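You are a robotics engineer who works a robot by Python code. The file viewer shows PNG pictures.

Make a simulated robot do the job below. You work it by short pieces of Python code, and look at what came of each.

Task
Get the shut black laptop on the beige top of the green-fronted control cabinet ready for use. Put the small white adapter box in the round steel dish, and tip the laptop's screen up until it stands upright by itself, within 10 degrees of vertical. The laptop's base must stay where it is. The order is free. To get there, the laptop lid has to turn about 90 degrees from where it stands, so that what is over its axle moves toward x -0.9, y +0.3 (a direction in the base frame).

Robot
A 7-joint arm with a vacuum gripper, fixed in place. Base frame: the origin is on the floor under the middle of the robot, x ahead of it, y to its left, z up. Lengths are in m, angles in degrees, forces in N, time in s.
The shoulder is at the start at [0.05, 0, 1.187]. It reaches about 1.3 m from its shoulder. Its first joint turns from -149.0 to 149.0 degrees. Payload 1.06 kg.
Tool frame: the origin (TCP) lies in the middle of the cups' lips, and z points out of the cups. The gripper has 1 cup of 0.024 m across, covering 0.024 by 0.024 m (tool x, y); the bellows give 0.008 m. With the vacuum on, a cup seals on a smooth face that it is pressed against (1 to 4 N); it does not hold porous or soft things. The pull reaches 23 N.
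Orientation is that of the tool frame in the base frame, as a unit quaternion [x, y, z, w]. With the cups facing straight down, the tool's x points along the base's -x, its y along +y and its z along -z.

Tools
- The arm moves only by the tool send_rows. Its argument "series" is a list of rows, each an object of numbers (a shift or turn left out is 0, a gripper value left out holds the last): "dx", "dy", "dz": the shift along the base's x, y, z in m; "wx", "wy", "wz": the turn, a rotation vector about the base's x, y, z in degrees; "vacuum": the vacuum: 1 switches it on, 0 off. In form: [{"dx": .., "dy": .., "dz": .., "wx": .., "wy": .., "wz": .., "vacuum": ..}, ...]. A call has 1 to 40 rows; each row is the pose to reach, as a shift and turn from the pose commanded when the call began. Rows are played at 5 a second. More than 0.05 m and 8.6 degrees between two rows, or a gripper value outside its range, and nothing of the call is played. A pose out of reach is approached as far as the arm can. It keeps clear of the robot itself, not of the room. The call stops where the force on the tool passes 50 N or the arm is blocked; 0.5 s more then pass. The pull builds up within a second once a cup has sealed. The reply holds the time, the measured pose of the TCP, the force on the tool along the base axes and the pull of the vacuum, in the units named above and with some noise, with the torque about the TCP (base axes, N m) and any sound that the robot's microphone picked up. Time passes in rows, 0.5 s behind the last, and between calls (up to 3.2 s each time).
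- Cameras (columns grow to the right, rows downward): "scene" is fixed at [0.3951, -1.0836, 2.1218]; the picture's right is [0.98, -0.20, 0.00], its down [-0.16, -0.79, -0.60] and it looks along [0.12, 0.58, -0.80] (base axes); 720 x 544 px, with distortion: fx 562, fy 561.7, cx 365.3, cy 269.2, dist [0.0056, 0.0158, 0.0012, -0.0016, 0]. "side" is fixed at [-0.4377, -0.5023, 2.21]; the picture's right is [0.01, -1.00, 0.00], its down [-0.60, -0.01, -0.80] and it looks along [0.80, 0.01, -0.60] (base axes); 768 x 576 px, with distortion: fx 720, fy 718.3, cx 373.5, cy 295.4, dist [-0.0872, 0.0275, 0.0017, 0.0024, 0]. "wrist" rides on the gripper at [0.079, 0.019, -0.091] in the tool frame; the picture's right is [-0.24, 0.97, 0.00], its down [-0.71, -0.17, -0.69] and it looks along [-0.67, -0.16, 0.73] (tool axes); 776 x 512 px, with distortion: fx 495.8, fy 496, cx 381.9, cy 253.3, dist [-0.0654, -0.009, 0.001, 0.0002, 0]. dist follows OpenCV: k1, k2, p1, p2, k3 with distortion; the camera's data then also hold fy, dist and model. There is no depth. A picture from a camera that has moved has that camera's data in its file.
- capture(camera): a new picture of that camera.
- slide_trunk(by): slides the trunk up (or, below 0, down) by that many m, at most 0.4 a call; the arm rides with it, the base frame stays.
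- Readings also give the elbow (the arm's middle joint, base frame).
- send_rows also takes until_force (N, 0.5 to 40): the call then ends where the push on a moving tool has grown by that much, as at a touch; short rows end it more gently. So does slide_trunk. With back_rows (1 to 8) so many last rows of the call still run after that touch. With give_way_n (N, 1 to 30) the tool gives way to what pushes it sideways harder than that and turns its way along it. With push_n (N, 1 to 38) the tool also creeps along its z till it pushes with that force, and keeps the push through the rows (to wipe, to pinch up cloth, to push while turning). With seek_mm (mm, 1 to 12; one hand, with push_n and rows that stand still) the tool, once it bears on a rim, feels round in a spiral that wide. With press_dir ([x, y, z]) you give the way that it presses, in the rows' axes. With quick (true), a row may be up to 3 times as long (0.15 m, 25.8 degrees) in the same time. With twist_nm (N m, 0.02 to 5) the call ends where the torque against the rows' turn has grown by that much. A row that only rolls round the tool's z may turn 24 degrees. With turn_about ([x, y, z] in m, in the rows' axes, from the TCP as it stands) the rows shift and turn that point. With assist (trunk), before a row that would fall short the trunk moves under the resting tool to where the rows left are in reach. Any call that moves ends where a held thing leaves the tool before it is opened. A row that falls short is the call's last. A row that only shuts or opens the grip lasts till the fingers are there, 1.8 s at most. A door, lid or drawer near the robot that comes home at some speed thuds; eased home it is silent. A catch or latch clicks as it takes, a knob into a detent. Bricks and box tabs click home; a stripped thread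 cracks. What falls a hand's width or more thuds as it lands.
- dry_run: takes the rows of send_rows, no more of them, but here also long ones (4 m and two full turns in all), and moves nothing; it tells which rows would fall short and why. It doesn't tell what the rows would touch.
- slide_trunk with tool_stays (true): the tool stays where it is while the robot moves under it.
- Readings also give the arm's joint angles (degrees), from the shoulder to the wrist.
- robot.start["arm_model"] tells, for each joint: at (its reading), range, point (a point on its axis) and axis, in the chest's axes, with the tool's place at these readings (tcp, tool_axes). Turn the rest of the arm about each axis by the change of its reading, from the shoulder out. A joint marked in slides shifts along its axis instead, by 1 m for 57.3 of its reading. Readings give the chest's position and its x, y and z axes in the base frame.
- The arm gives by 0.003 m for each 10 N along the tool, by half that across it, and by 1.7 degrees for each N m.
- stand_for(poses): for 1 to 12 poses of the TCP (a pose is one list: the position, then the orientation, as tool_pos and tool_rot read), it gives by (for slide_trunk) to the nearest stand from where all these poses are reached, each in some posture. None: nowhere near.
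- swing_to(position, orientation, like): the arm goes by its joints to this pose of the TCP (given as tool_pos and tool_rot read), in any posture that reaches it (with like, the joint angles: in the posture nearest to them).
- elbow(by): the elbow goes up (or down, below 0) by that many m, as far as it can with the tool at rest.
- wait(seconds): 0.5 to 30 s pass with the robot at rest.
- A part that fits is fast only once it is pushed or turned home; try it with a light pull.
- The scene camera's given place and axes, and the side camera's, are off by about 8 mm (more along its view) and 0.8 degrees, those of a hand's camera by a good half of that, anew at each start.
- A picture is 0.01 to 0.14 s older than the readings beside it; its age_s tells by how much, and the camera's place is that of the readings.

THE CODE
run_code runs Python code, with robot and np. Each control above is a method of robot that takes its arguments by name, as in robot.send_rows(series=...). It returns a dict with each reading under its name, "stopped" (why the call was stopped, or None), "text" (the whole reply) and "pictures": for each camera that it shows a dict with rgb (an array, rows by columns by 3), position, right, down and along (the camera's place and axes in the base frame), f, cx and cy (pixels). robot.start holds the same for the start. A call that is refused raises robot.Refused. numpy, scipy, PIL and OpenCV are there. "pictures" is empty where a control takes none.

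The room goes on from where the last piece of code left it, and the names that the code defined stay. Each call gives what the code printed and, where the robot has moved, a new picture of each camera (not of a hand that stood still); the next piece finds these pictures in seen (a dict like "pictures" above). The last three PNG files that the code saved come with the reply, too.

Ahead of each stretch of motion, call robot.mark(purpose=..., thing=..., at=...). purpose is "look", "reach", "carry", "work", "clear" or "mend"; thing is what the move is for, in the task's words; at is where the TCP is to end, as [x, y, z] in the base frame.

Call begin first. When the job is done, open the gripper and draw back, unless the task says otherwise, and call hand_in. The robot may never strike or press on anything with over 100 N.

Request:
begin()

```text
The code runs in /workdir/runs/start0.
time_s: 0.0
tool_pos: [0.904, -0.2352, 1.3264]
tool_rot: [0.0, 1.0, 0.0, 0.0]
contact_force: [-0.6, -0.7, 1.0]
moment: [0.01, 0.01, -0.02]
pull: 0.0
joint angles: [15.4, 110.5, 13.7, 13.0, 0.0, -110.5, -15.4]
elbow: [0.8125, -0.2135, 1.4852]
trunk travel left (down, up): [-0.682, 0.028]
chest position: [0.0005, -0.0, 1.1872]
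chest axes: [[1.0, 0.0, 0.0], [0.0, 1.0, 0.0], [0.0, 0.0, 1.0]]
at 0 s; pictures: scene, wrist, side
```

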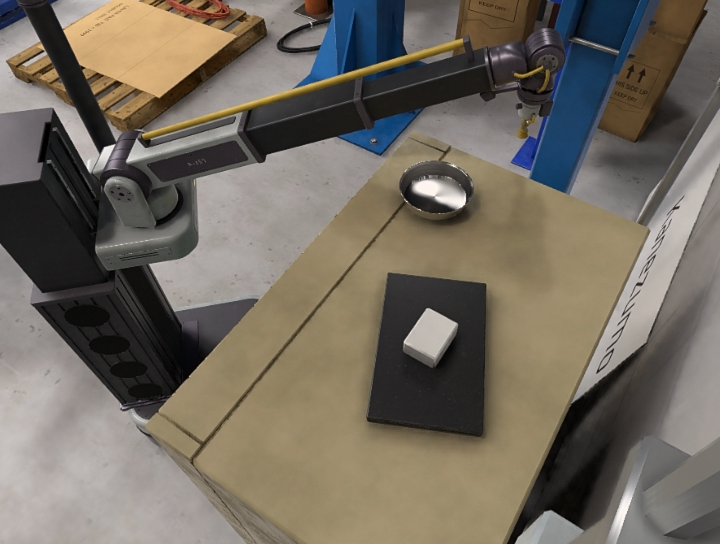

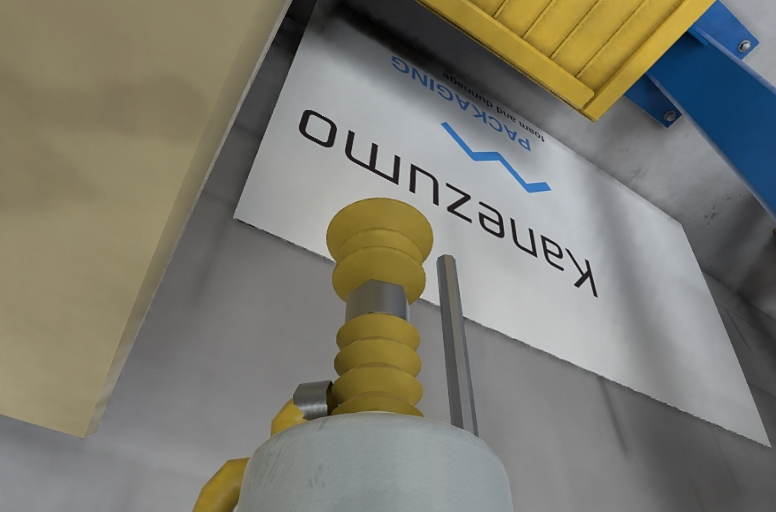

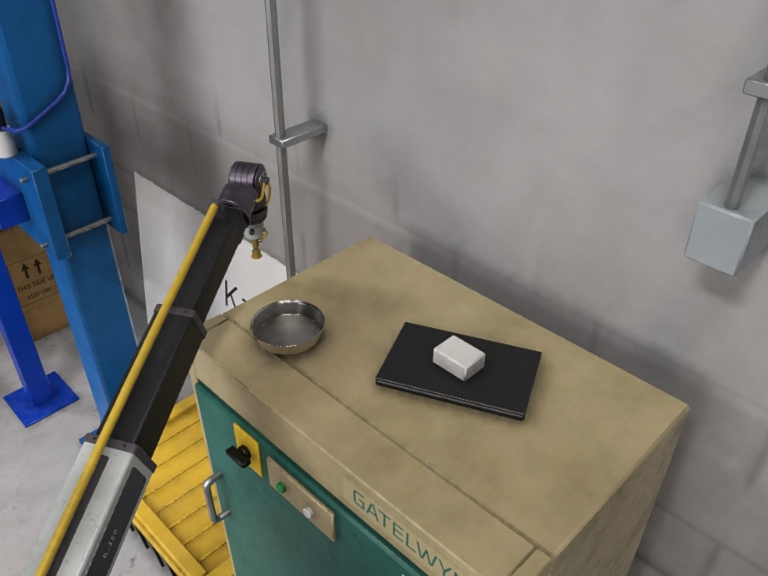

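```python
import json, cv2
from PIL import Image
s=robot.start
for k,v in s.items():
    if k!='pictures': print(k, v)
for c,p in s['pictures'].items():
    print(c,{k:(v if k!='rgb' else v.shape) for k,v in p.items()})
P0=s['pictures']
def crop(p,box,sc,name):
    im=Image.fromarray(p['rgb']).crop(box)
    im=im.resize((im.width*sc,im.height*sc),Image.BICUBIC); im.save(name)
crop(P0['scene'],(350,255,510,450),6,'a.png')
crop(P0['side'],(360,305,560,435),6,'b.png')
```

```text
stopped None
text time_s: 0.0
tool_pos: [0.904, -0.2352, 1.3264]
tool_rot: [0.0, 1.0, 0.0, 0.0]
contact_force: [-0.6, -0.7, 1.0]
moment: [0.01, 0.01, -0.02]
pull: 0.0
joint angles: [15.4, 110.5, 13.7, 13.0, 0.0, -110.5, -15.4]
elbow: [0.8125, -0.2135, 1.4852]
trunk travel left (down, up): [-0.682, 0.028]
chest position: [0.0005, -0.0, 1.1872]
chest axes: [[1.0, 0.0, 0.0], [0.0, 1.0, 0.0], [0.0, 0.0, 1.0]]
time_s 0.0
tool_pos [0.904, -0.2352, 1.3264]
tool_rot [0.0, 1.0, 0.0, 0.0]
contact_force [-0.6, -0.7, 1.0]
moment [0.01, 0.01, -0.02]
pull 0.0
joint angles [15.4, 110.5, 13.7, 13.0, 0.0, -110.5, -15.4]
elbow [0.8125, -0.2135, 1.4852]
trunk travel left (down, up) [-0.682, 0.028]
chest position [0.0005, -0.0, 1.1872]
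chest axes [[1.0, 0.0, 0.0], [0.0, 1.0, 0.0], [0.0, 0.0, 1.0]]
arm_model {'at': [15.44, 110.52, 13.73, 13.03, 0.0, -110.52, -15.44], 'range': [[-147.0, 147.0], [38.0, 138.0], [0.0, 18.0], [0.0, 18.0], [-164.0, 164.0], [-115.0, 115.0], [-172.0, 172.0]], 'point': [[0.05, 0.0, -0.1299], [0.0499, 0.0, 0.0001], [0.5913, -0.1495, 0.2103], [0.8147, -0.2112, 0.297], [0.8147, -0.2112, 0.297], [0.9049, -0.2362, 0.332], [0.9049, -0.2362, 0.267]], 'axis': [[0.0, 0.0, -1.0], [-0.2662, -0.9639, 0.0], [0.9028, -0.2494, 0.3505], [0.9028, -0.2494, 0.3505], [0.9028, -0.2494, 0.3505], [-0.2662, -0.9639, 0.0], [0.0, 0.0, -1.0]], 'slides': [False, False, True, True, False, False, False], 'tcp': [0.905, -0.2362, 0.139], 'tool_axes': [[-1.0, 0.0, 0.0], [0.0, 1.0, 0.0], [0.0, 0.0, -1.0]]}
scene {'position': array([ 0.3951, -1.0836,  2.1218]), 'right': array([ 0.9795, -0.2015,  0.    ]), 'down': array([-0.1616, -0.7856, -0.5972]), 'along': array([ 0.1203,  0.585 , -0.8021]), 'f': 562.0, 'cx': 365.3, 'cy': 269.2, 'fy': 561.7, 'dist': array([ 0.0056,  0.0158,  0.0012, -0.0016,  0.    ]), 'model': 'radial', 'age_s': 0.1, 'rgb': (544, 720, 3)}
wrist {'position': array([ 0.8273, -0.2174,  1.4172]), 'right': array([ 2.356e-01,  9.719e-01, -8.000e-04]), 'down': array([ 0.7082, -0.1711,  0.6849]), 'along': array([ 0.6655, -0.1619, -0.7287]), 'f': 495.8, 'cx': 381.9, 'cy': 253.3, 'fy': 496.0, 'dist': array([-0.0654, -0.009 ,  0.001 ,  0.0002,  0.    ]), 'model': 'radial', 'age_s': 0.102, 'rgb': (512, 776, 3)}
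side {'position': array([-0.4377, -0.5023,  2.21  ]), 'right': array([ 0.0133, -0.9999,  0.    ]), 'down': array([-0.596, -0.008, -0.803]), 'along': array([ 0.8029,  0.0107, -0.596 ]), 'f': 720.0, 'cx': 373.5, 'cy': 295.4, 'fy': 718.3, 'dist': array([-0.0872,  0.0275,  0.0017,  0.0024,  0.    ]), 'model': 'radial', 'age_s': 0.096, 'rgb': (576, 768, 3)}
at 0 s; pictures: a.png, b.png
```

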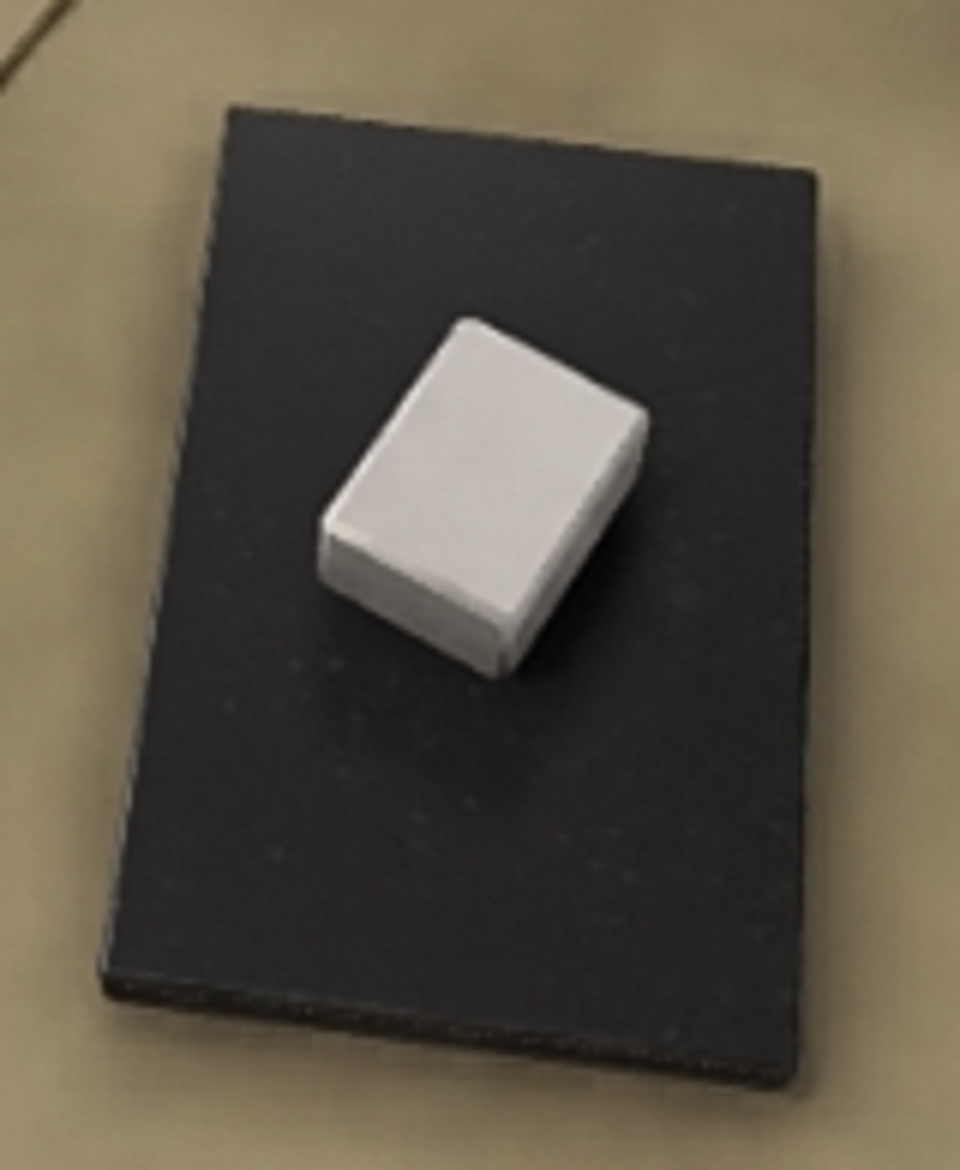

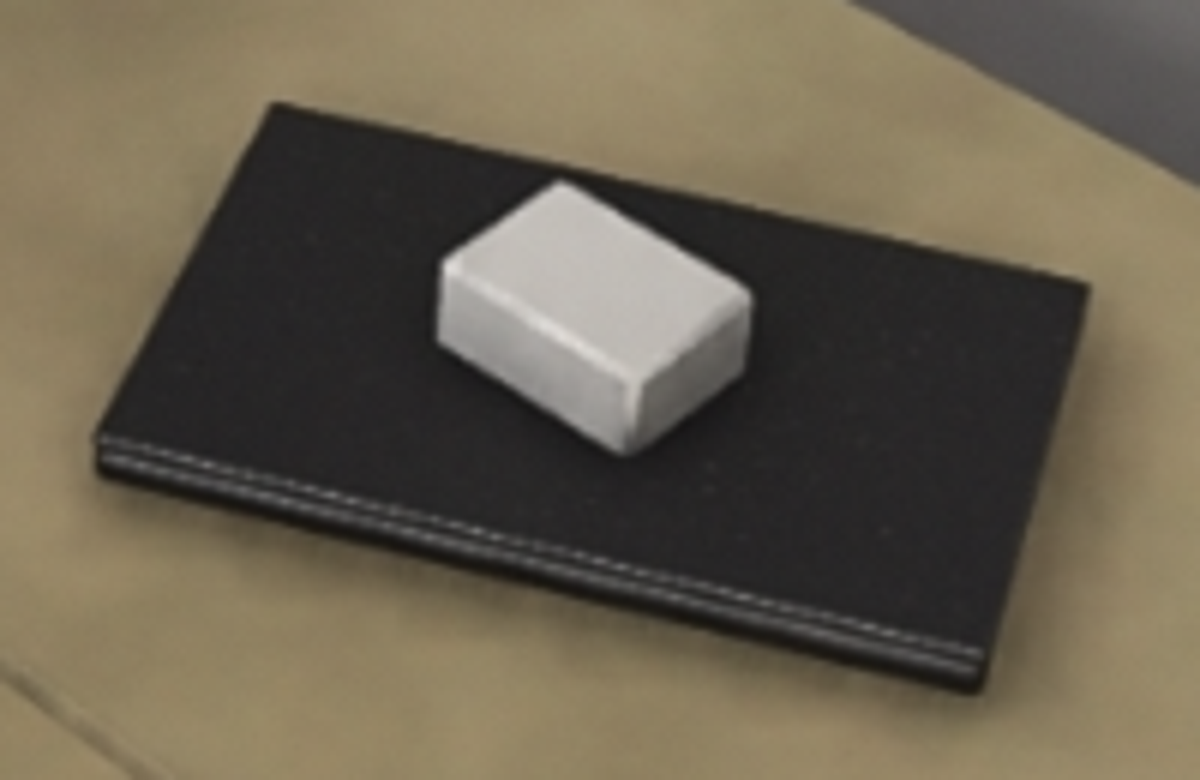

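```python
from scipy.spatial.transform import Rotation as Rot
from scipy.optimize import least_squares
def K(p): return np.array([[p['f'],0,p['cx']],[0,p.get('fy',p['f']),p['cy']],[0,0,1.]])
def Rc(p):
    M=np.array([p['right'],p['down'],p['along']],float)
    U,_,Vt=np.linalg.svd(M); return U@Vt
def ray(p,uv):
    n=cv2.undistortPoints(np.array([[uv]],float),K(p),np.array(p['dist'],float))[0,0]
    d=Rc(p).T@np.array([n[0],n[1],1.]); return np.array(p['position'],float),d/np.linalg.norm(d)
def proj(p,X):
    X=np.atleast_2d(np.array(X,float)); Xc=(X-p['position'])@Rc(p).T
    return cv2.projectPoints(Xc,np.zeros(3),np.zeros(3),K(p),np.array(p['dist'],float))[0][:,0]
def tri(obs):
    A=np.zeros((3,3));b=np.zeros(3);rs=[]
    for p,uv in obs:
        o,d=ray(p,uv);M=np.eye(3)-np.outer(d,d);A+=M;b+=M@o;rs.append((o,M))
    X=np.linalg.solve(A,b)
    return X,[float(np.linalg.norm(M@(X-o))) for o,M in rs]
def onz(p,uv,z):
    o,d=ray(p,uv); return o+d*(z-o[2])/d[2]
def ca(u,v): return (350+(u+.5)/6-.5,255+(v+.5)/6-.5)
def cb(u,v): return (360+(u+.5)/6-.5,305+(v+.5)/6-.5)
np.set_printoptions(precision=4,suppress=True)
pairs={'L_near_left':(ca(228,105),cb(94,436)),'L_far_left':(ca(818,172),cb(273,101)),'L_far_right':(ca(798,1064),cb(1091,286)),'L_near_right':(ca(100,970),cb(985,655)),
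'B1':(ca(465,314),cb(440,265)),'B2':(ca(652,410),cb(562,178)),'B3':(ca(512,620),cb(753,295)),'B4':(ca(320,522),cb(633,385))}
T={}
for k,(a,b) in pairs.items():
    T[k],e=tri([(P0['scene'],a),(P0['side'],b)]); print(k,T[k],np.round(e,4))
for a,b in [('L_near_left','L_far_left'),('L_far_left','L_far_right'),('L_near_right','L_far_right'),('L_near_left','L_near_right'),('B1','B2'),('B2','B3'),('B4','B3'),('B1','B4')]:
    d=T[b]-T[a];print(a,b,d,np.linalg.norm(d),np.degrees(np.arctan2(d[1],d[0])))
crop(P0['scene'],(385,80,575,240),6,'a.png')
crop(P0['side'],(215,200,345,370),6,'b.png')
print(proj(P0['scene'],s['tool_pos']),proj(P0['side'],s['tool_pos']))
```

```text
L_near_left [ 0.5579 -0.49    1.2824] [0.0036 0.0036]
L_far_left [ 0.7286 -0.5499  1.2812] [0.0035 0.0035]
L_far_right [ 0.632  -0.8149  1.2829] [0.0034 0.0034]
L_near_right [ 0.4632 -0.7546  1.2841] [0.0028 0.0028]
B1 [ 0.6006 -0.5991  1.3169] [0.0031 0.0031]
B2 [ 0.6427 -0.6408  1.3182] [0.003 0.003]
B3 [ 0.5866 -0.6959  1.318 ] [0.0036 0.0036]
B4 [ 0.5446 -0.6554  1.3168] [0.0026 0.0026]
L_near_left L_far_left [ 0.1707 -0.0599 -0.0012] 0.18088236337963293 -19.347913568544808
L_far_left L_far_right [-0.0966 -0.2649  0.0018] 0.28200499912958005 -110.02654644290645
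L_near_right L_far_right [ 0.1688 -0.0603 -0.0012] 0.17925654002620137 -19.652121794276006
L_near_left L_near_right [-0.0947 -0.2646  0.0017] 0.28103858640375295 -109.69690873134772
B1 B2 [ 0.0421 -0.0416  0.0013] 0.05919777514764376 -44.719594872089424
B2 B3 [-0.0561 -0.0552 -0.0002] 0.07865948939335073 -135.4796952098256
B4 B3 [ 0.042  -0.0405  0.0011] 0.058359225827178195 -44.00082484089181
B1 B4 [-0.056  -0.0563 -0.0001] 0.07938454302289467 -134.8658674091662
[[519.0906 140.7293]] [[262.2419 254.3402]]
at 0 s; pictures: a.png, b.png
```

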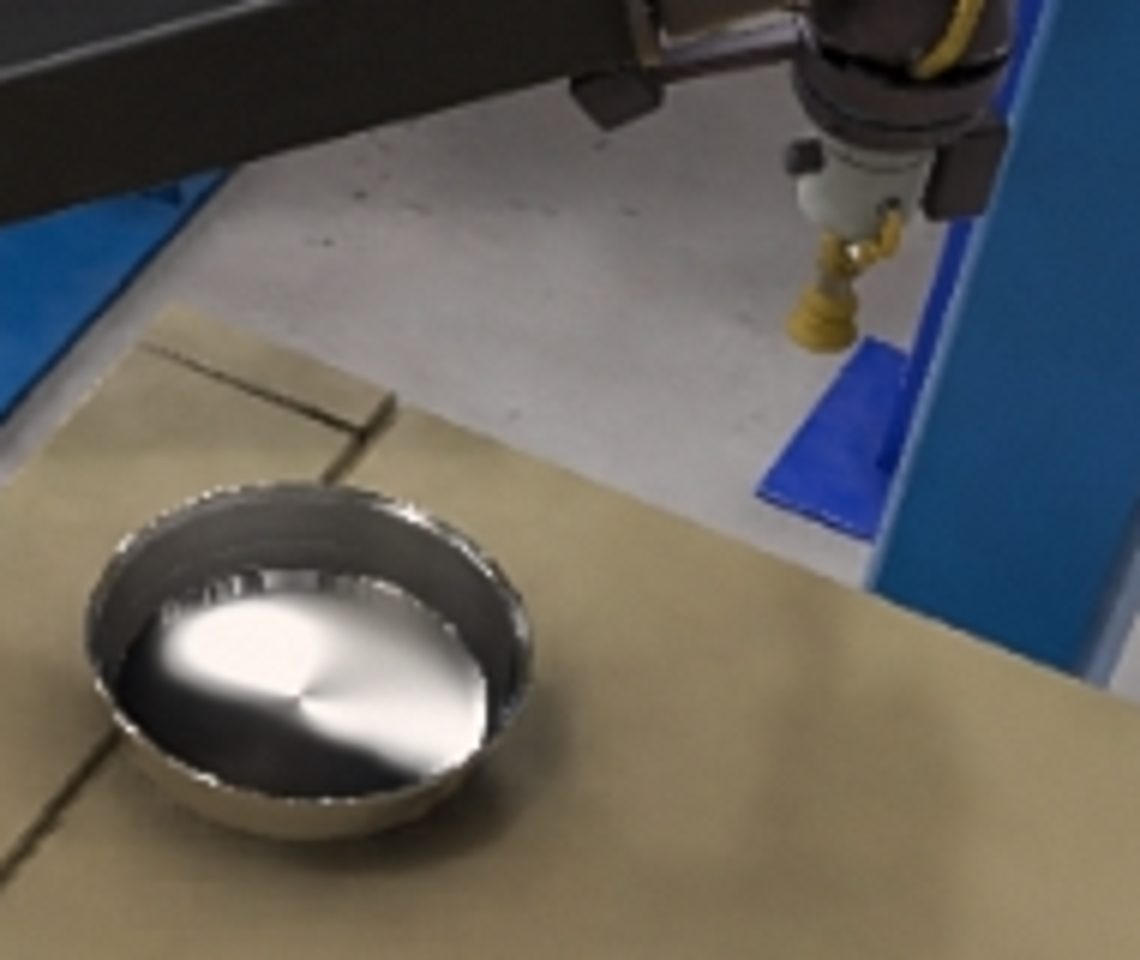

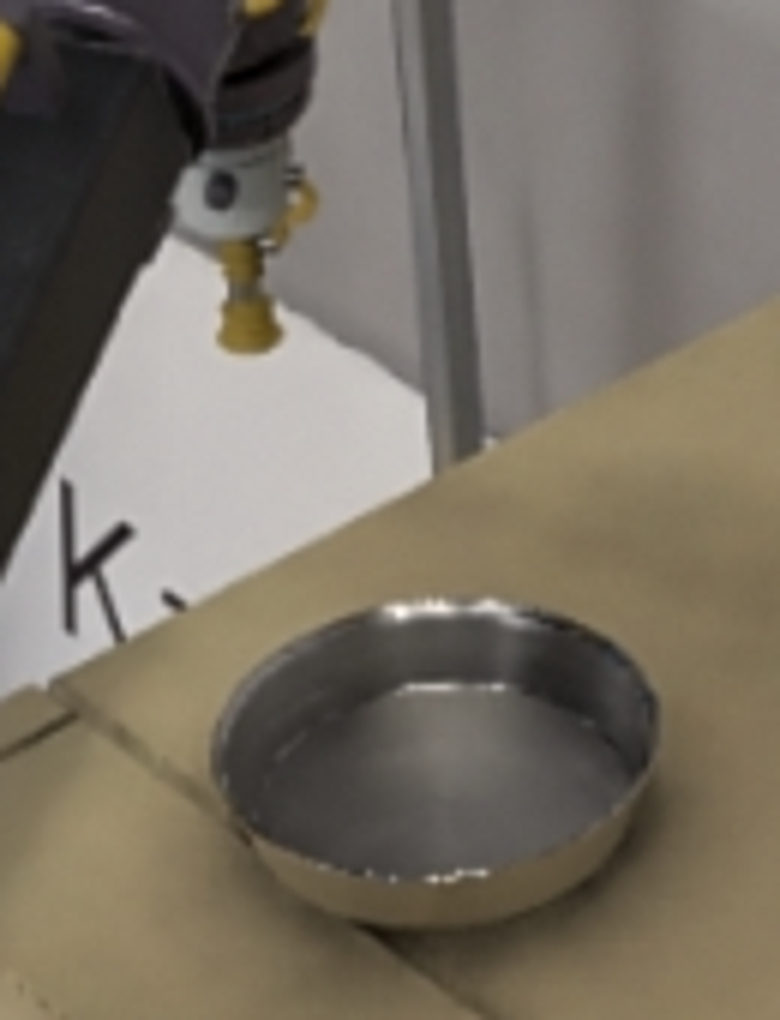

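```python
def cc(x0,y0,sc): return lambda u,v:(x0+(u+.5)/sc-.5,y0+(v+.5)/sc-.5)
ca2=cc(385,80,6);cb2=cc(215,200,6)
def adj(p,x):
    q=dict(p);R=Rot.from_rotvec(x[3:6]).as_matrix();M=Rc(p)@R.T
    q['position']=np.array(p['position'])+x[:3];q['right'],q['down'],q['along']=M;return q
known=[(np.array(s['tool_pos']),ca2(822,329),cb2(249,337))]
extra={'T_farleft':((648,226),(372,237)),'T_nearleft':(ca2(175,302),(190,336)),'T_seam_left':(ca2(365,434),cb2(80,713)),'T_seam_right':((203,444),(535,546))}
for k,(a,b) in extra.items(): print(k,tri([(P0['scene'],a),(P0['side'],b)]))
rimA=[ca2(*q) for q in [(85,635),(120,545),(200,495),(300,482),(415,508),(500,575),(533,655),(505,730),(420,788),(320,803),(205,778),(118,715)]]
rimB=[cb2(*q) for q in [(210,760),(245,683),(330,625),(440,600),(560,615),(635,662),(662,720),(630,795),(550,850),(440,880),(330,873),(245,830)]]
allp=dict(pairs); allp.update({k:extra[k] for k in ['T_farleft','T_seam_left','T_seam_right']})
def ba():
    def res(x):
        A=adj(P0['scene'],x[:6]);B=adj(P0['side'],x[6:12]);r=[]
        for o in (0,6): r+=list(x[o:o+3]/0.006)+list(x[o+3:o+6]/np.radians(0.5))
        for X,a,b in known:
            if a is not None: r+=list((proj(A,X)[0]-a)/0.6)
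            if b is not None: r+=list((proj(B,X)[0]-b)/0.6)
        Z={}
        for k,(a,b) in allp.items():
            X,_=tri([(A,a),(B,b)]);Z[k]=X[2];w=1.5 if k[0]=='T' else .6
            r+=list((proj(A,X)[0]-a)/w)+list((proj(B,X)[0]-b)/w)
        for g,w in (('L',.001),('T',.003)):
            z=np.array([v for k,v in Z.items() if k[0]==g]); r+=list((z-z.mean())/w)
        return np.array(r)
    o=least_squares(res,np.zeros(12),x_scale=.01);print('cost',o.cost,o.x[:3],np.degrees(o.x[3:6]),o.x[6:9],np.degrees(o.x[9:]));return o.x
xc=ba();A=adj(P0['scene'],xc[:6]);B=adj(P0['side'],xc[6:])
for k,(a,b) in allp.items():
    T[k],e=tri([(A,a),(B,b)]); print(k,T[k],np.round(e,4))
def fitdish():
    def r(x): return [np.linalg.norm(onz(p,q,x[2])[:2]-x[:2])-x[3] for p,Q in ((A,rimA),(B,rimB)) for q in Q]
    o=least_squares(r,[.65,-.33,1.3,.08]);print('dish',o.x,np.abs(o.fun).max());return o.x
dish=fitdish()
for z in (1.26,1.265,1.27,1.275): print(z,onz(A,ca2(300,702),z))
print('box bottom',tri([(A,ca(321,578)),(B,cb(626,458))]))
print('laptop bottom',tri([(A,ca(104,998)),(B,cb(980,696))]))
```

```text
T_farleft (array([ 1.0972, -0.4737,  1.2621]), [0.008702846730256496, 0.008702846730256834])
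T_nearleft (array([ 0.708 , -0.0987,  1.2633]), [0.011980531228346959, 0.011980531228347078])
T_seam_left (array([ 0.7662, -0.171 ,  1.2574]), [0.005304984424459804, 0.005304984424459938])
T_seam_right (array([ 0.2087, -0.7369,  1.2586]), [0.002819305040541021, 0.002819305040541134])
cost 6.266927874511224 [-0.0017 -0.0053 -0.0004] [-0.1585  0.619  -0.1952] [ 0.0016 -0.0029 -0.0044] [ 0.1036 -0.1677 -0.4807]
L_near_left [ 0.5494 -0.5019  1.2891] [0. 0.]
L_far_left [ 0.7176 -0.5627  1.288 ] [0.0003 0.0003]
L_far_right [ 0.6214 -0.824   1.2891] [0.0005 0.0005]
L_near_right [ 0.4547 -0.763   1.2901] [0.0001 0.0001]
B1 [ 0.5916 -0.6101  1.3229] [0.0002 0.0002]
B2 [ 0.6329 -0.6517  1.3241] [0.0002 0.0002]
B3 [ 0.5774 -0.7058  1.3237] [0.0006 0.0006]
B4 [ 0.536  -0.6653  1.3226] [0.0004 0.0004]
T_farleft [ 1.0798 -0.4907  1.2702] [0.0032 0.0032]
T_seam_left [ 0.7559 -0.1889  1.2652] [0.0002 0.0002]
T_seam_right [ 0.202  -0.7435  1.2655] [0.0006 0.0006]
dish [ 0.6903 -0.3252  1.3078  0.0751] 0.0016138413262045403
1.26 [ 0.6963 -0.3109  1.26  ]
1.265 [ 0.6945 -0.3154  1.265 ]
1.27 [ 0.6928 -0.3199  1.27  ]
1.275 [ 0.691  -0.3244  1.275 ]
box bottom (array([ 0.5376, -0.6657,  1.2909]), [0.0003560780017949841, 0.0003560780017949661])
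laptop bottom (array([ 0.4554, -0.7637,  1.2722]), [2.4936016471509686e-05, 2.4936016471549175e-05])
at 0 s; pictures: none, as the robot has not moved
```

```python
box=np.mean([T[k] for k in ('B1','B2','B3','B4')],0);print(box)
Rdown=Rot.from_quat([0,1,0,0])
u=(T['L_far_left']+T['L_far_right']-T['L_near_left']-T['L_near_right']);u[2]=0;u/=np.linalg.norm(u)
ax=np.cross(u,[0,0,1.]);print(u,ax)
H=(T['L_near_left']+T['L_near_right'])/2+u*0.004-np.array([0,0,.006])
G=H+u*.15+np.array([0,0,.006])
poses=[list(box+[0,0,.04])+[0,1,0,0],list(box)+[0,1,0,0],[dish[0],dish[1],1.355,0,1,0,0],[dish[0],dish[1],1.305,0,1,0,0]]
for a in (0,15,30,45,60,75,92):
    R=Rot.from_rotvec(ax*np.radians(a));poses.append(list(H+R.apply(G-H))+list((R*Rdown).as_quat()))
poses=[[float(v) for v in p] for p in poses]
print(robot.stand_for(poses=poses)['text'])
p0=np.array(s['tool_pos'])
def row(d,w=(0,0,0),**k): return dict(dx=float(d[0]),dy=float(d[1]),dz=float(d[2]),wx=float(w[0]),wy=float(w[1]),wz=float(w[2]),**k)
rows=[row(np.array(p[:3])-p0,(Rot.from_quat(p[3:])*Rdown.inv()).as_rotvec(degrees=True)) for p in poses]
print(robot.dry_run(series=rows)['text'])
for p in poses: print(np.round(p,3),robot.stand_for(poses=[p])['text'])
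```

```text
[ 0.5845 -0.6582  1.3233]
[ 0.9398 -0.3417  0.    ] [-0.3417 -0.9398  0.    ]
by: None
would fall short: row 1, 2, 3, 4, 5 (row 1: the arm would meet the robot's body; short by 0.523 m and 0.0 degrees; another posture of the arm reaches the last pose; with assist the robot looks for a place from which the rows are in reach)
[ 0.584 -0.658  1.363  0.     1.     0.     0.   ] by: 0.0
[ 0.584 -0.658  1.323  0.     1.     0.     0.   ] by: 0.0
[ 0.69  -0.325  1.355  0.     1.     0.     0.   ] by: None
[ 0.69  -0.325  1.305  0.     1.     0.     0.   ] by: None
[ 0.647 -0.685  1.29   0.     1.     0.     0.   ] by: 0.0
[ 0.641 -0.683  1.328  0.     0.991 -0.045  0.123] by: 0.0
[ 0.625 -0.677  1.364  0.     0.966 -0.088  0.243] by: 0.0
[ 0.602 -0.669  1.394  0.     0.924 -0.131  0.36 ] by: 0.0
[ 0.571 -0.658  1.417  0.     0.866 -0.171  0.47 ] by: 0.0
[ 0.537 -0.645  1.43   0.     0.793 -0.208  0.572] by: 0.0
[ 0.495 -0.63   1.433  0.     0.695 -0.246  0.676] by: 0.0
at 0 s; pictures: scene, wrist, side
```

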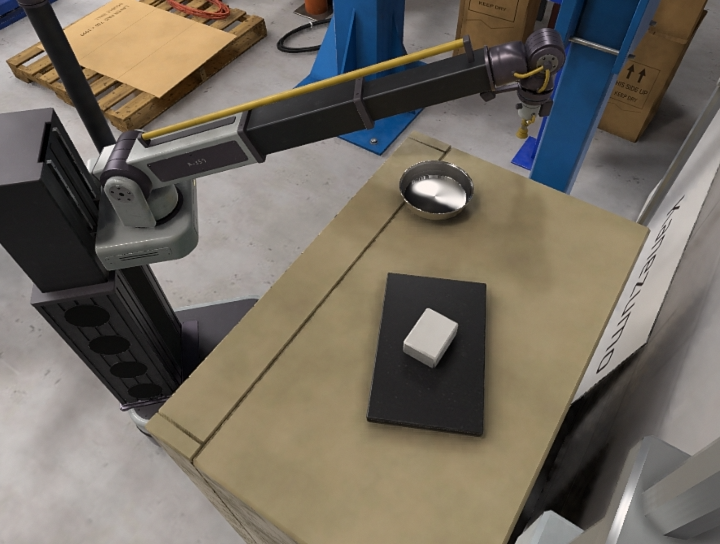

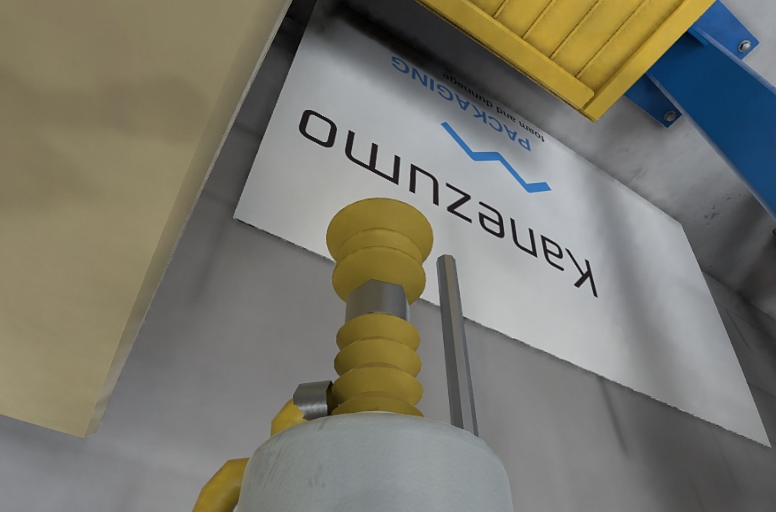

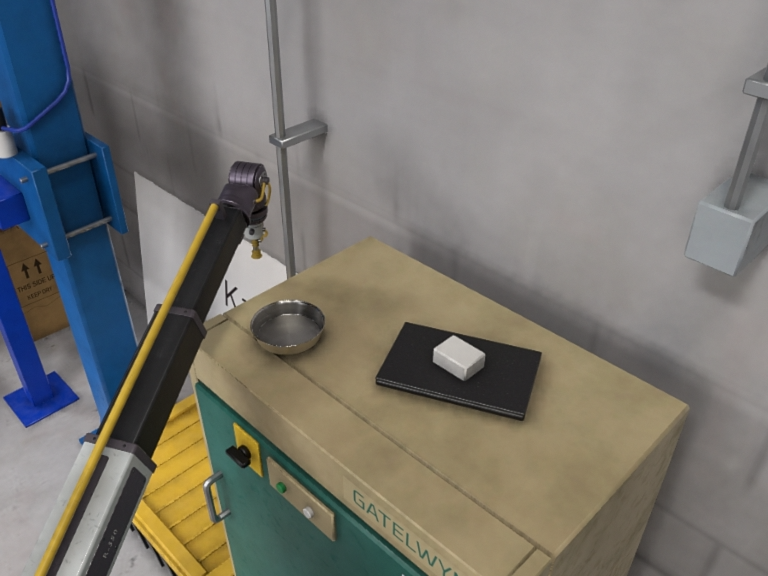

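```python
def Ryaw(y): return Rot.from_euler('z',y,degrees=True)*Rdown
def pose(p,R): return [float(v) for v in list(p)+list(R.as_quat())]
def sf(*ps): return robot.stand_for(poses=list(ps))['text'].replace('by: ','')
for y in (-180,-150,-120,-90,-60,-45,-30,0,30,45,60,90,120,150):
    out=[sf(pose([dish[0],dish[1],z],Ryaw(y))) for z in (1.305,1.33,1.345,1.355,1.365)]
    out2=[sf(pose(box+[0,0,z],Ryaw(y))) for z in (.04,.06,.08)]
    print(y,out,out2)
```

```text
-180 ['0.0', '0.0', 'None', 'None', 'None'] ['0.0', '0.0', '0.0']
-150 ['0.0', '0.0', 'None', 'None', 'None'] ['0.0', '0.0', '0.0']
-120 ['0.0', '0.0', 'None', 'None', 'None'] ['0.0', '0.0', '0.0']
-90 ['0.0', '0.0', 'None', 'None', 'None'] ['0.0', '0.0', '0.0']
-60 ['0.0', '0.0', 'None', 'None', 'None'] ['None', 'None', 'None']
-45 ['0.0', '0.0', 'None', 'None', 'None'] ['None', 'None', 'None']
-30 ['None', 'None', 'None', 'None', 'None'] ['None', 'None', 'None']
0 ['None', 'None', 'None', 'None', 'None'] ['0.0', '0.0', '0.0']
30 ['0.0', '0.0', 'None', 'None', 'None'] ['0.0', '0.0', '0.0']
45 ['0.0', '0.0', 'None', 'None', 'None'] ['0.0', '0.0', '0.0']
60 ['0.0', '0.0', 'None', 'None', 'None'] ['0.0', '0.0', '0.0']
90 ['0.0', '0.0', 'None', 'None', 'None'] ['0.0', '0.0', '0.0']
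120 ['0.0', '0.0', 'None', 'None', 'None'] ['0.0', '0.0', '0.0']
150 ['None', 'None', 'None', 'None', 'None'] ['0.0', '0.0', '0.0']
at 0 s; pictures: scene, wrist, side
```

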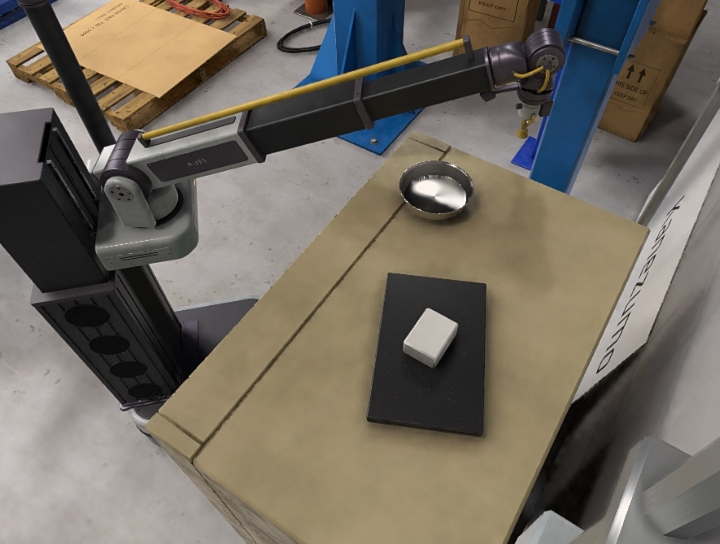

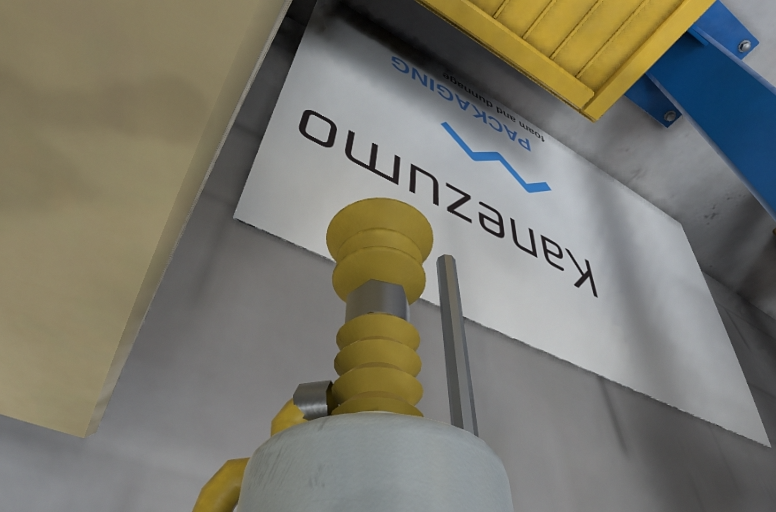

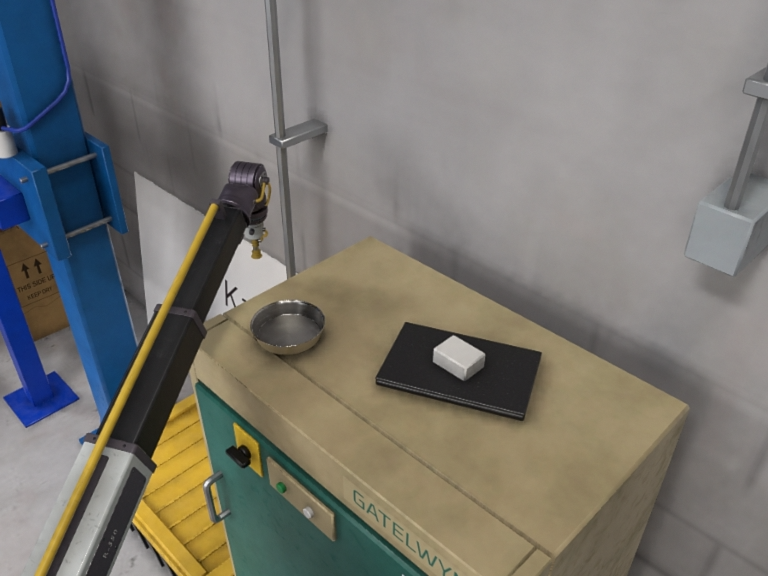

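```python
from scipy.interpolate import BSpline
cmd={'p':np.array([0.905,-0.2362,1.3262]),'R':Rdown}
def bez(C,t):
    C=np.array(C,float);k=min(3,len(C)-1);n=len(C)
    kn=np.r_[[0]*k,np.linspace(0,1,n-k+1),[1]*k];return BSpline(kn,C,k)(t)
def ease(n,r=.3):
    t=(np.arange(n)+.5)/n;v=np.minimum(1,np.minimum(t,1-t)/r);v=np.sin(v*np.pi/2);return np.cumsum(v)/v.sum()
def curve(C,n,r=.3):
    tt=np.linspace(0,1,400);Q=bez(C,tt);L=np.r_[0,np.cumsum(np.linalg.norm(np.diff(Q[:,:3],axis=0),axis=1))]
    return bez(C,np.interp(ease(n,r)*L[-1],L,tt))
def orient(p,yaw,lean):
    d=np.array([p[0]-.05,p[1],0]);d/=np.linalg.norm(d)
    return Rot.from_rotvec(np.cross(d,[0,0,1.])*np.radians(lean))*Ryaw(yaw)
def topath(Q): return [(q[:3],orient(q[:3],q[3],q[4])) for q in Q]
def mkrows(path,**k): return [row(p-cmd['p'],(R*cmd['R'].inv()).as_rotvec(degrees=True),**k) for p,R in path]
YAW=30
hov=box+[0,0,.035]
app=topath(curve([[*cmd['p'],0,0],[.865,-.30,1.338,18,0],[.72,-.48,1.375,YAW,0],[.60,-.638,1.378,YAW,0],[*hov,YAW,0]],18))
print(np.array([p for p,R in app]))
print(robot.dry_run(series=mkrows(app))['text'])
car=topath(curve([[*box,YAW,0],[*(box+[0,0,.045]),YAW,0],[.63,-.51,1.375,YAW,4],[dish[0]-.01,dish[1]-.03,1.372,YAW,6],[dish[0],dish[1],1.368,YAW,5],[dish[0],dish[1],1.32,YAW,0]],16))
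print(robot.dry_run(series=mkrows(app+[(box,Ryaw(YAW))]+car+[(np.array([dish[0],dish[1],1.303]),Ryaw(YAW))]))['text'])
arc=[]
for a in np.linspace(0,95,14):
    R=Rot.from_rotvec(ax*np.radians(a));arc.append((H+R.apply(G-H),R*Ryaw(YAW)))
print(robot.dry_run(series=mkrows(app+arc+[(arc[-1][0]-u*.08,arc[-1][1])]))['text'])
```

```text
[[ 0.9021 -0.2408  1.3271]
 [ 0.8934 -0.2541  1.3295]
 [ 0.8793 -0.2746  1.3334]
 [ 0.8607 -0.3006  1.3384]
 [ 0.8391 -0.3297  1.3438]
 [ 0.8162 -0.3596  1.3492]
 [ 0.7932 -0.3893  1.3542]
 [ 0.7699 -0.419   1.3589]
 [ 0.7466 -0.4486  1.3632]
 [ 0.7232 -0.4784  1.367 ]
 [ 0.6999 -0.5082  1.37  ]
 [ 0.6767 -0.5381  1.3723]
 [ 0.6535 -0.5682  1.3736]
 [ 0.6311 -0.5973  1.3733]
 [ 0.6115 -0.6229  1.3711]
 [ 0.5964 -0.6426  1.3667]
 [ 0.5873 -0.6546  1.3612]
 [ 0.5845 -0.6582  1.3583]]
would fall short: row 2, 3, 4, 5, 6, 7, 8, 9, 10, 11, 12, 13, 14, 15, 16, 17, 18 (row 2: the arm would meet the robot's body; short by 0.016 m and 3.0 degrees; another posture of the arm reaches the last pose; with assist the robot looks for a place from which the rows are in reach)
would fall short: row 2, 3, 4, 5, 6, 7, 8, 9, 10, 11, 12, 13, 14, 15, 16, 17, 18, 19, 20, 21, 22, 23, 24, 25, 26, 27, 28, 29, 30, 31, 32, 33, 34, 35, 36 (row 2: the arm would meet the robot's body; short by 0.016 m and 3.0 degrees; another posture of the arm reaches the last pose; with assist the robot looks for a place from which the rows are in reach)
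would fall short: row 2, 3, 4, 5, 6, 7, 8, 9, 10, 11, 12, 13, 14, 15, 16, 17, 18, 19 (row 2: the arm would meet the robot's body; short by 0.016 m and 3.0 degrees; another posture of the arm reaches the last pose; with assist the robot looks for a place from which the rows are in reach)
at 0 s; pictures: scene, wrist, side
```

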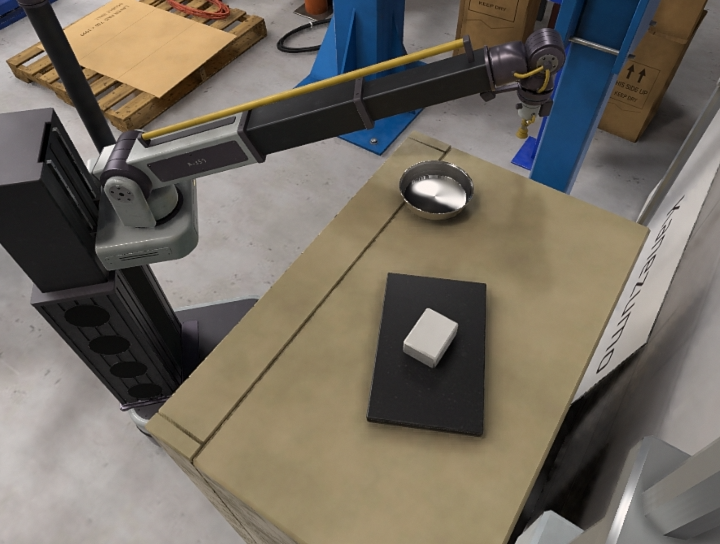

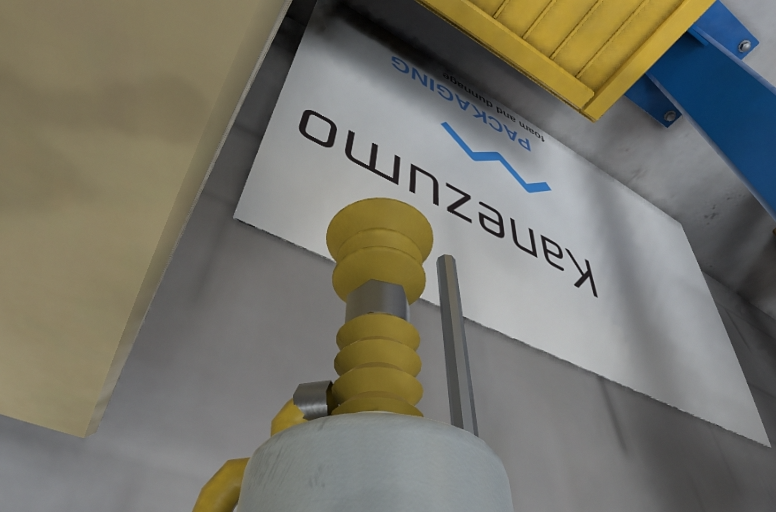

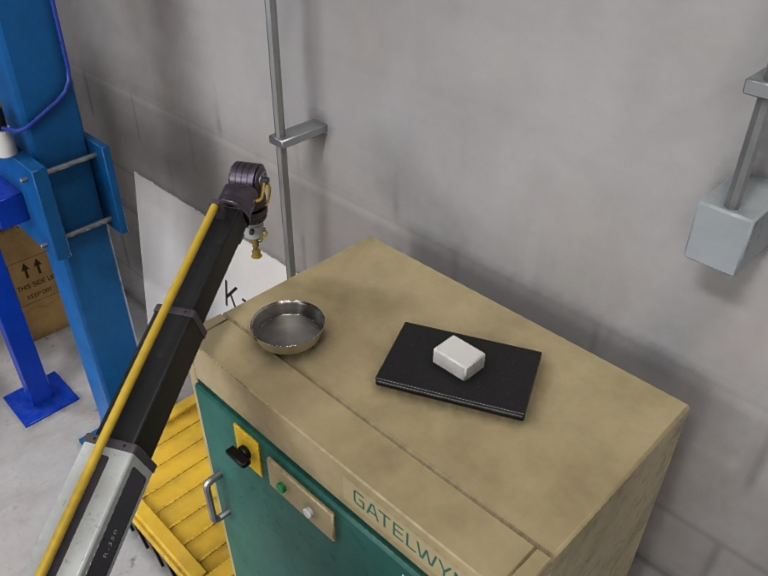

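```python
for lean in (4,7,10):
    app=topath(curve([[*cmd['p'],0,0],[.865,-.30,1.338,18,lean],[.72,-.48,1.375,YAW,lean*.3],[.60,-.638,1.378,YAW,0],[*hov,YAW,0]],18))
    print(lean,robot.dry_run(series=mkrows(app))['text'])
    print(robot.dry_run(series=mkrows(app+[(box,Ryaw(YAW))]+car+[(np.array([dish[0],dish[1],1.303]),Ryaw(YAW))]))['text'])
    print(robot.dry_run(series=mkrows(app+arc+[(arc[-1][0]-u*.08,arc[-1][1])]))['text'])
```

```text
4 every row is in reach
every row is in reach
every row is in reach
7 every row is in reach
every row is in reach
every row is in reach
10 every row is in reach
every row is in reach
every row is in reach
at 0 s; pictures: scene, wrist, side
```

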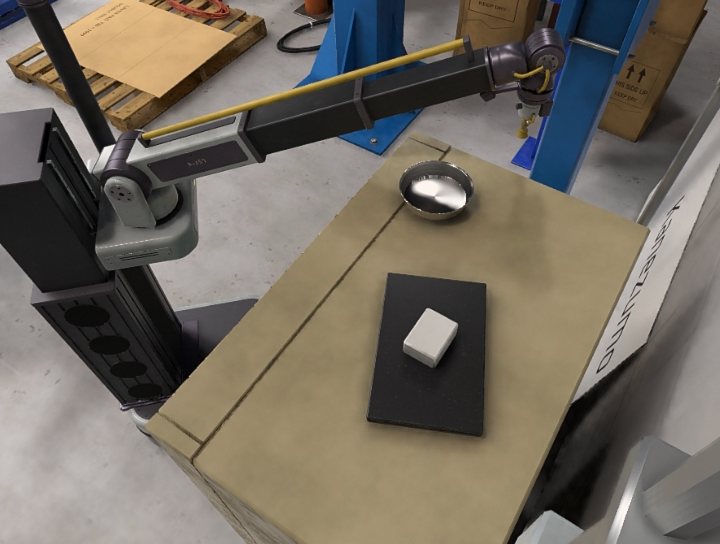

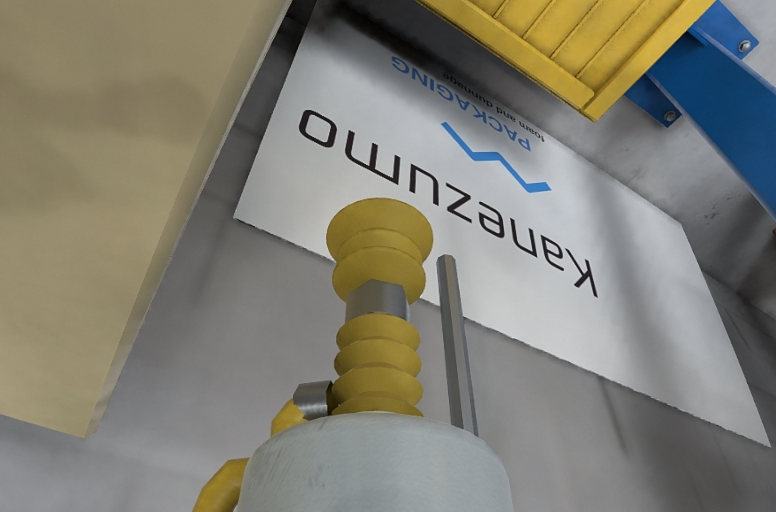

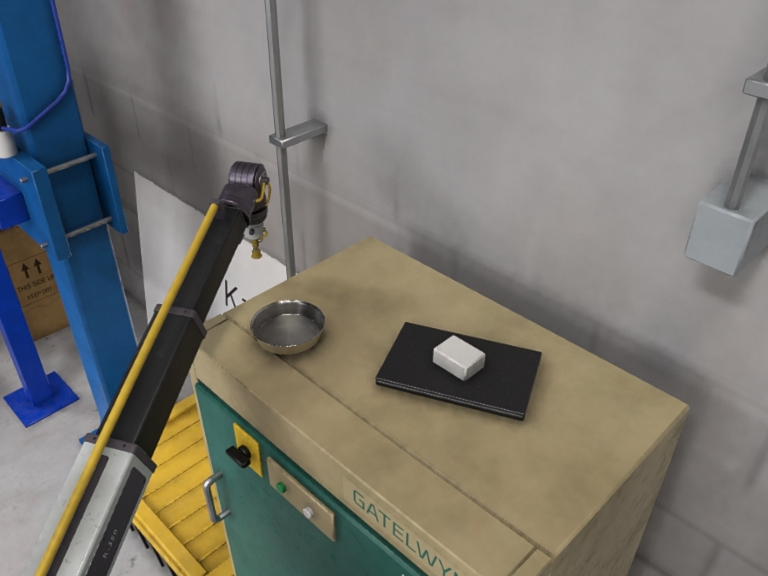

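```python
def avg(cam,n=5):
    rs=[robot.capture(camera=cam) for _ in range(n)];ps=[r['pictures'][cam] for r in rs]
    q=dict(ps[-1]);q['f32']=np.mean([p['rgb'].astype(np.float32) for p in ps],0);q['rgb']=q['f32'].round().astype(np.uint8)
    for k in ('position','right','down','along'): q[k]=np.mean([p[k] for p in ps],0)
    q['reads']=rs;return q
S0=avg('scene');D0=avg('side')
print(S0['reads'][-1]['text'])
tp=[r['tool_pos'] for r in S0['reads']+D0['reads'] if 'tool_pos' in r]
if tp: print(np.mean(tp,0),np.std(tp,0)); cmd['p']=np.mean(tp,0)
else: cmd['p']=np.array([0.9045,-0.2357,1.3263])
def go(path,vac=None,**k):
    rows=mkrows(path,**({} if vac is None else {'vacuum':vac}))
    r=robot.send_rows(series=rows,**k);print(r['text'])
    if r['stopped'] is None: cmd['p'],cmd['R']=np.array(path[-1][0]),path[-1][1]
    else: cmd['p']=np.array(r['tool_pos']);print('STOPPED',r['stopped'])
    return r
app=topath(curve([[*cmd['p'],0,0],[.865,-.30,1.338,18,5],[.72,-.48,1.375,YAW,1.5],[.60,-.638,1.378,YAW,0],[*hov,YAW,0]],18))
robot.mark(purpose='reach',thing='small white adapter box',at=[float(v) for v in box])
r=go(app,vac=0)
```

```text
taken
time_s: 4.0
tool_pos: [0.585, -0.658, 1.36]
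tool_rot: [-0.257, 0.966, -0.001, 0.0]
contact_force: [0.0, -0.6, -0.3]
moment: [0.05, 0.0, -0.02]
pull: 0.1
joint angles: [50.9, 113.3, 13.0, 12.4, 0.0, -113.3, -80.6]
elbow: [0.5279, -0.5845, 1.5129]
joints allow a turn about the tool's z of: [30.0, -90.0]
trunk travel left (down, up): [-0.682, 0.028]
chest position: [0.0004, -0.0001, 1.1872]
chest axes: [[1.0, 0.0, 0.0], [0.0, 1.0, 0.0001], [0.0, -0.0001, 1.0]]
at 4 s; pictures: scene, wrist, side
```

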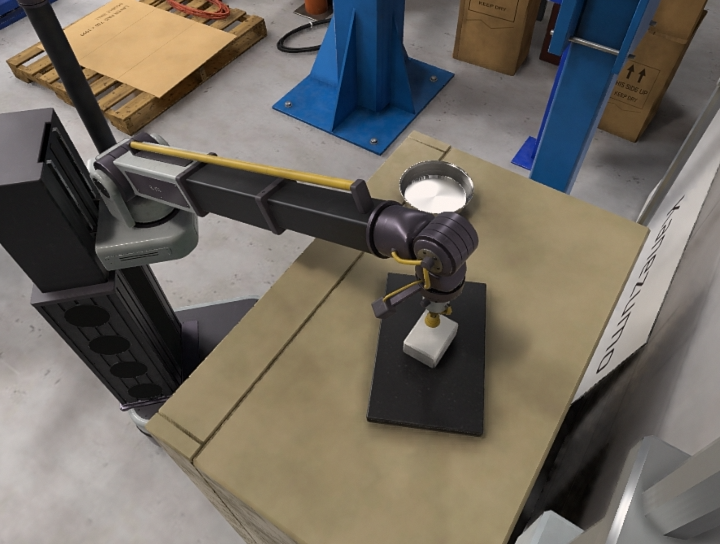

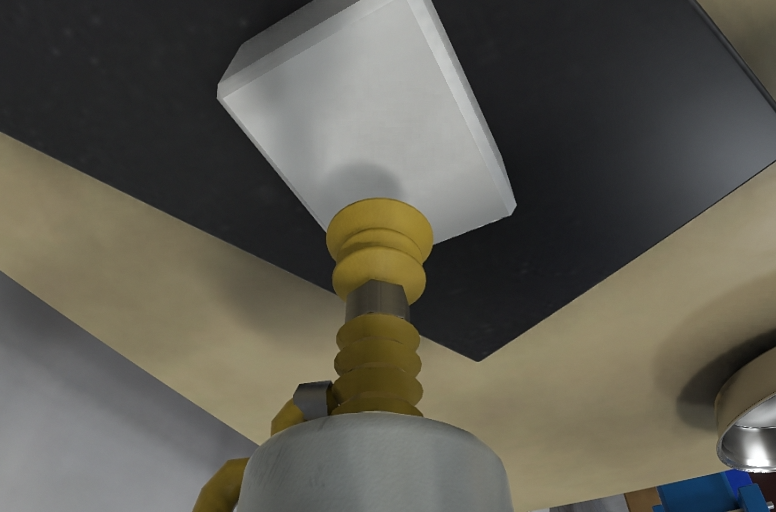

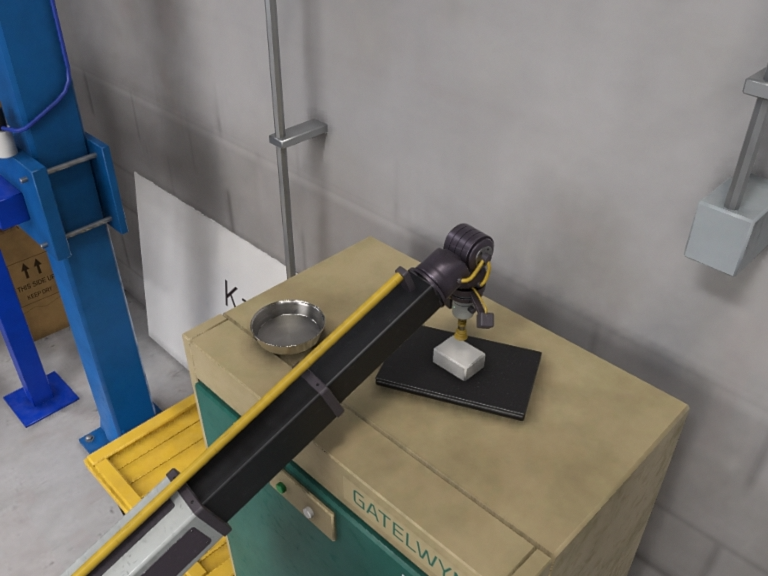

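```python
r1=r
S1=avg('scene');D1=avg('side');W1=avg('wrist')
print({k:W1[k] for k in ('position','right','down','along')})
def overlay(p,pts,box_,sc,name,cam=None,gain=1,lines=()):
    cam=cam or p
    rgb=np.clip((p.get('f32',p['rgb']).astype(np.float32)/255)**(1/gain)*255,0,255).astype(np.uint8)
    im=np.array(Image.fromarray(rgb).crop(box_).resize(((box_[2]-box_[0])*sc,(box_[3]-box_[1])*sc),Image.BICUBIC))
    f=lambda q:(int(round((q[0]-box_[0]+.5)*sc-.5)),int(round((q[1]-box_[1]+.5)*sc-.5)))
    if len(pts):
        for q in proj(cam,pts): cv2.drawMarker(im,f(q),(255,0,0),cv2.MARKER_CROSS,12,1)
    for a,b in lines:
        Q=proj(cam,np.linspace(a,b,20))
        for i in range(19): cv2.line(im,f(Q[i]),f(Q[i+1]),(0,255,0),1)
    Image.fromarray(im).save(name)
pts=[T[k] for k in pairs]+[np.array(r['tool_pos']),box]
overlay(S1,pts,(390,290,480,380),10,'a.png',A)
overlay(D1,pts,(415,300,505,390),10,'b.png',B)
overlay(W1,[T[k] for k in ('B1','B2','B3','B4','L_far_left')]+[np.array(r['tool_pos']),box],(0,0,776,512),2,'c.png',lines=[(T['L_near_left'],T['L_far_left']),(T['L_far_left'],T['L_far_right']),(T['L_near_left'],(T['L_near_left']+T['L_near_right'])/2)])
```

```text
{'position': array([ 0.5082, -0.6801,  1.4486]), 'right': array([-0.2776,  0.9606, -0.0008]), 'down': array([0.6992, 0.2026, 0.6856]), 'along': array([ 0.6588,  0.1898, -0.728 ])}
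at 4 s; pictures: a.png, b.png, c.png
```

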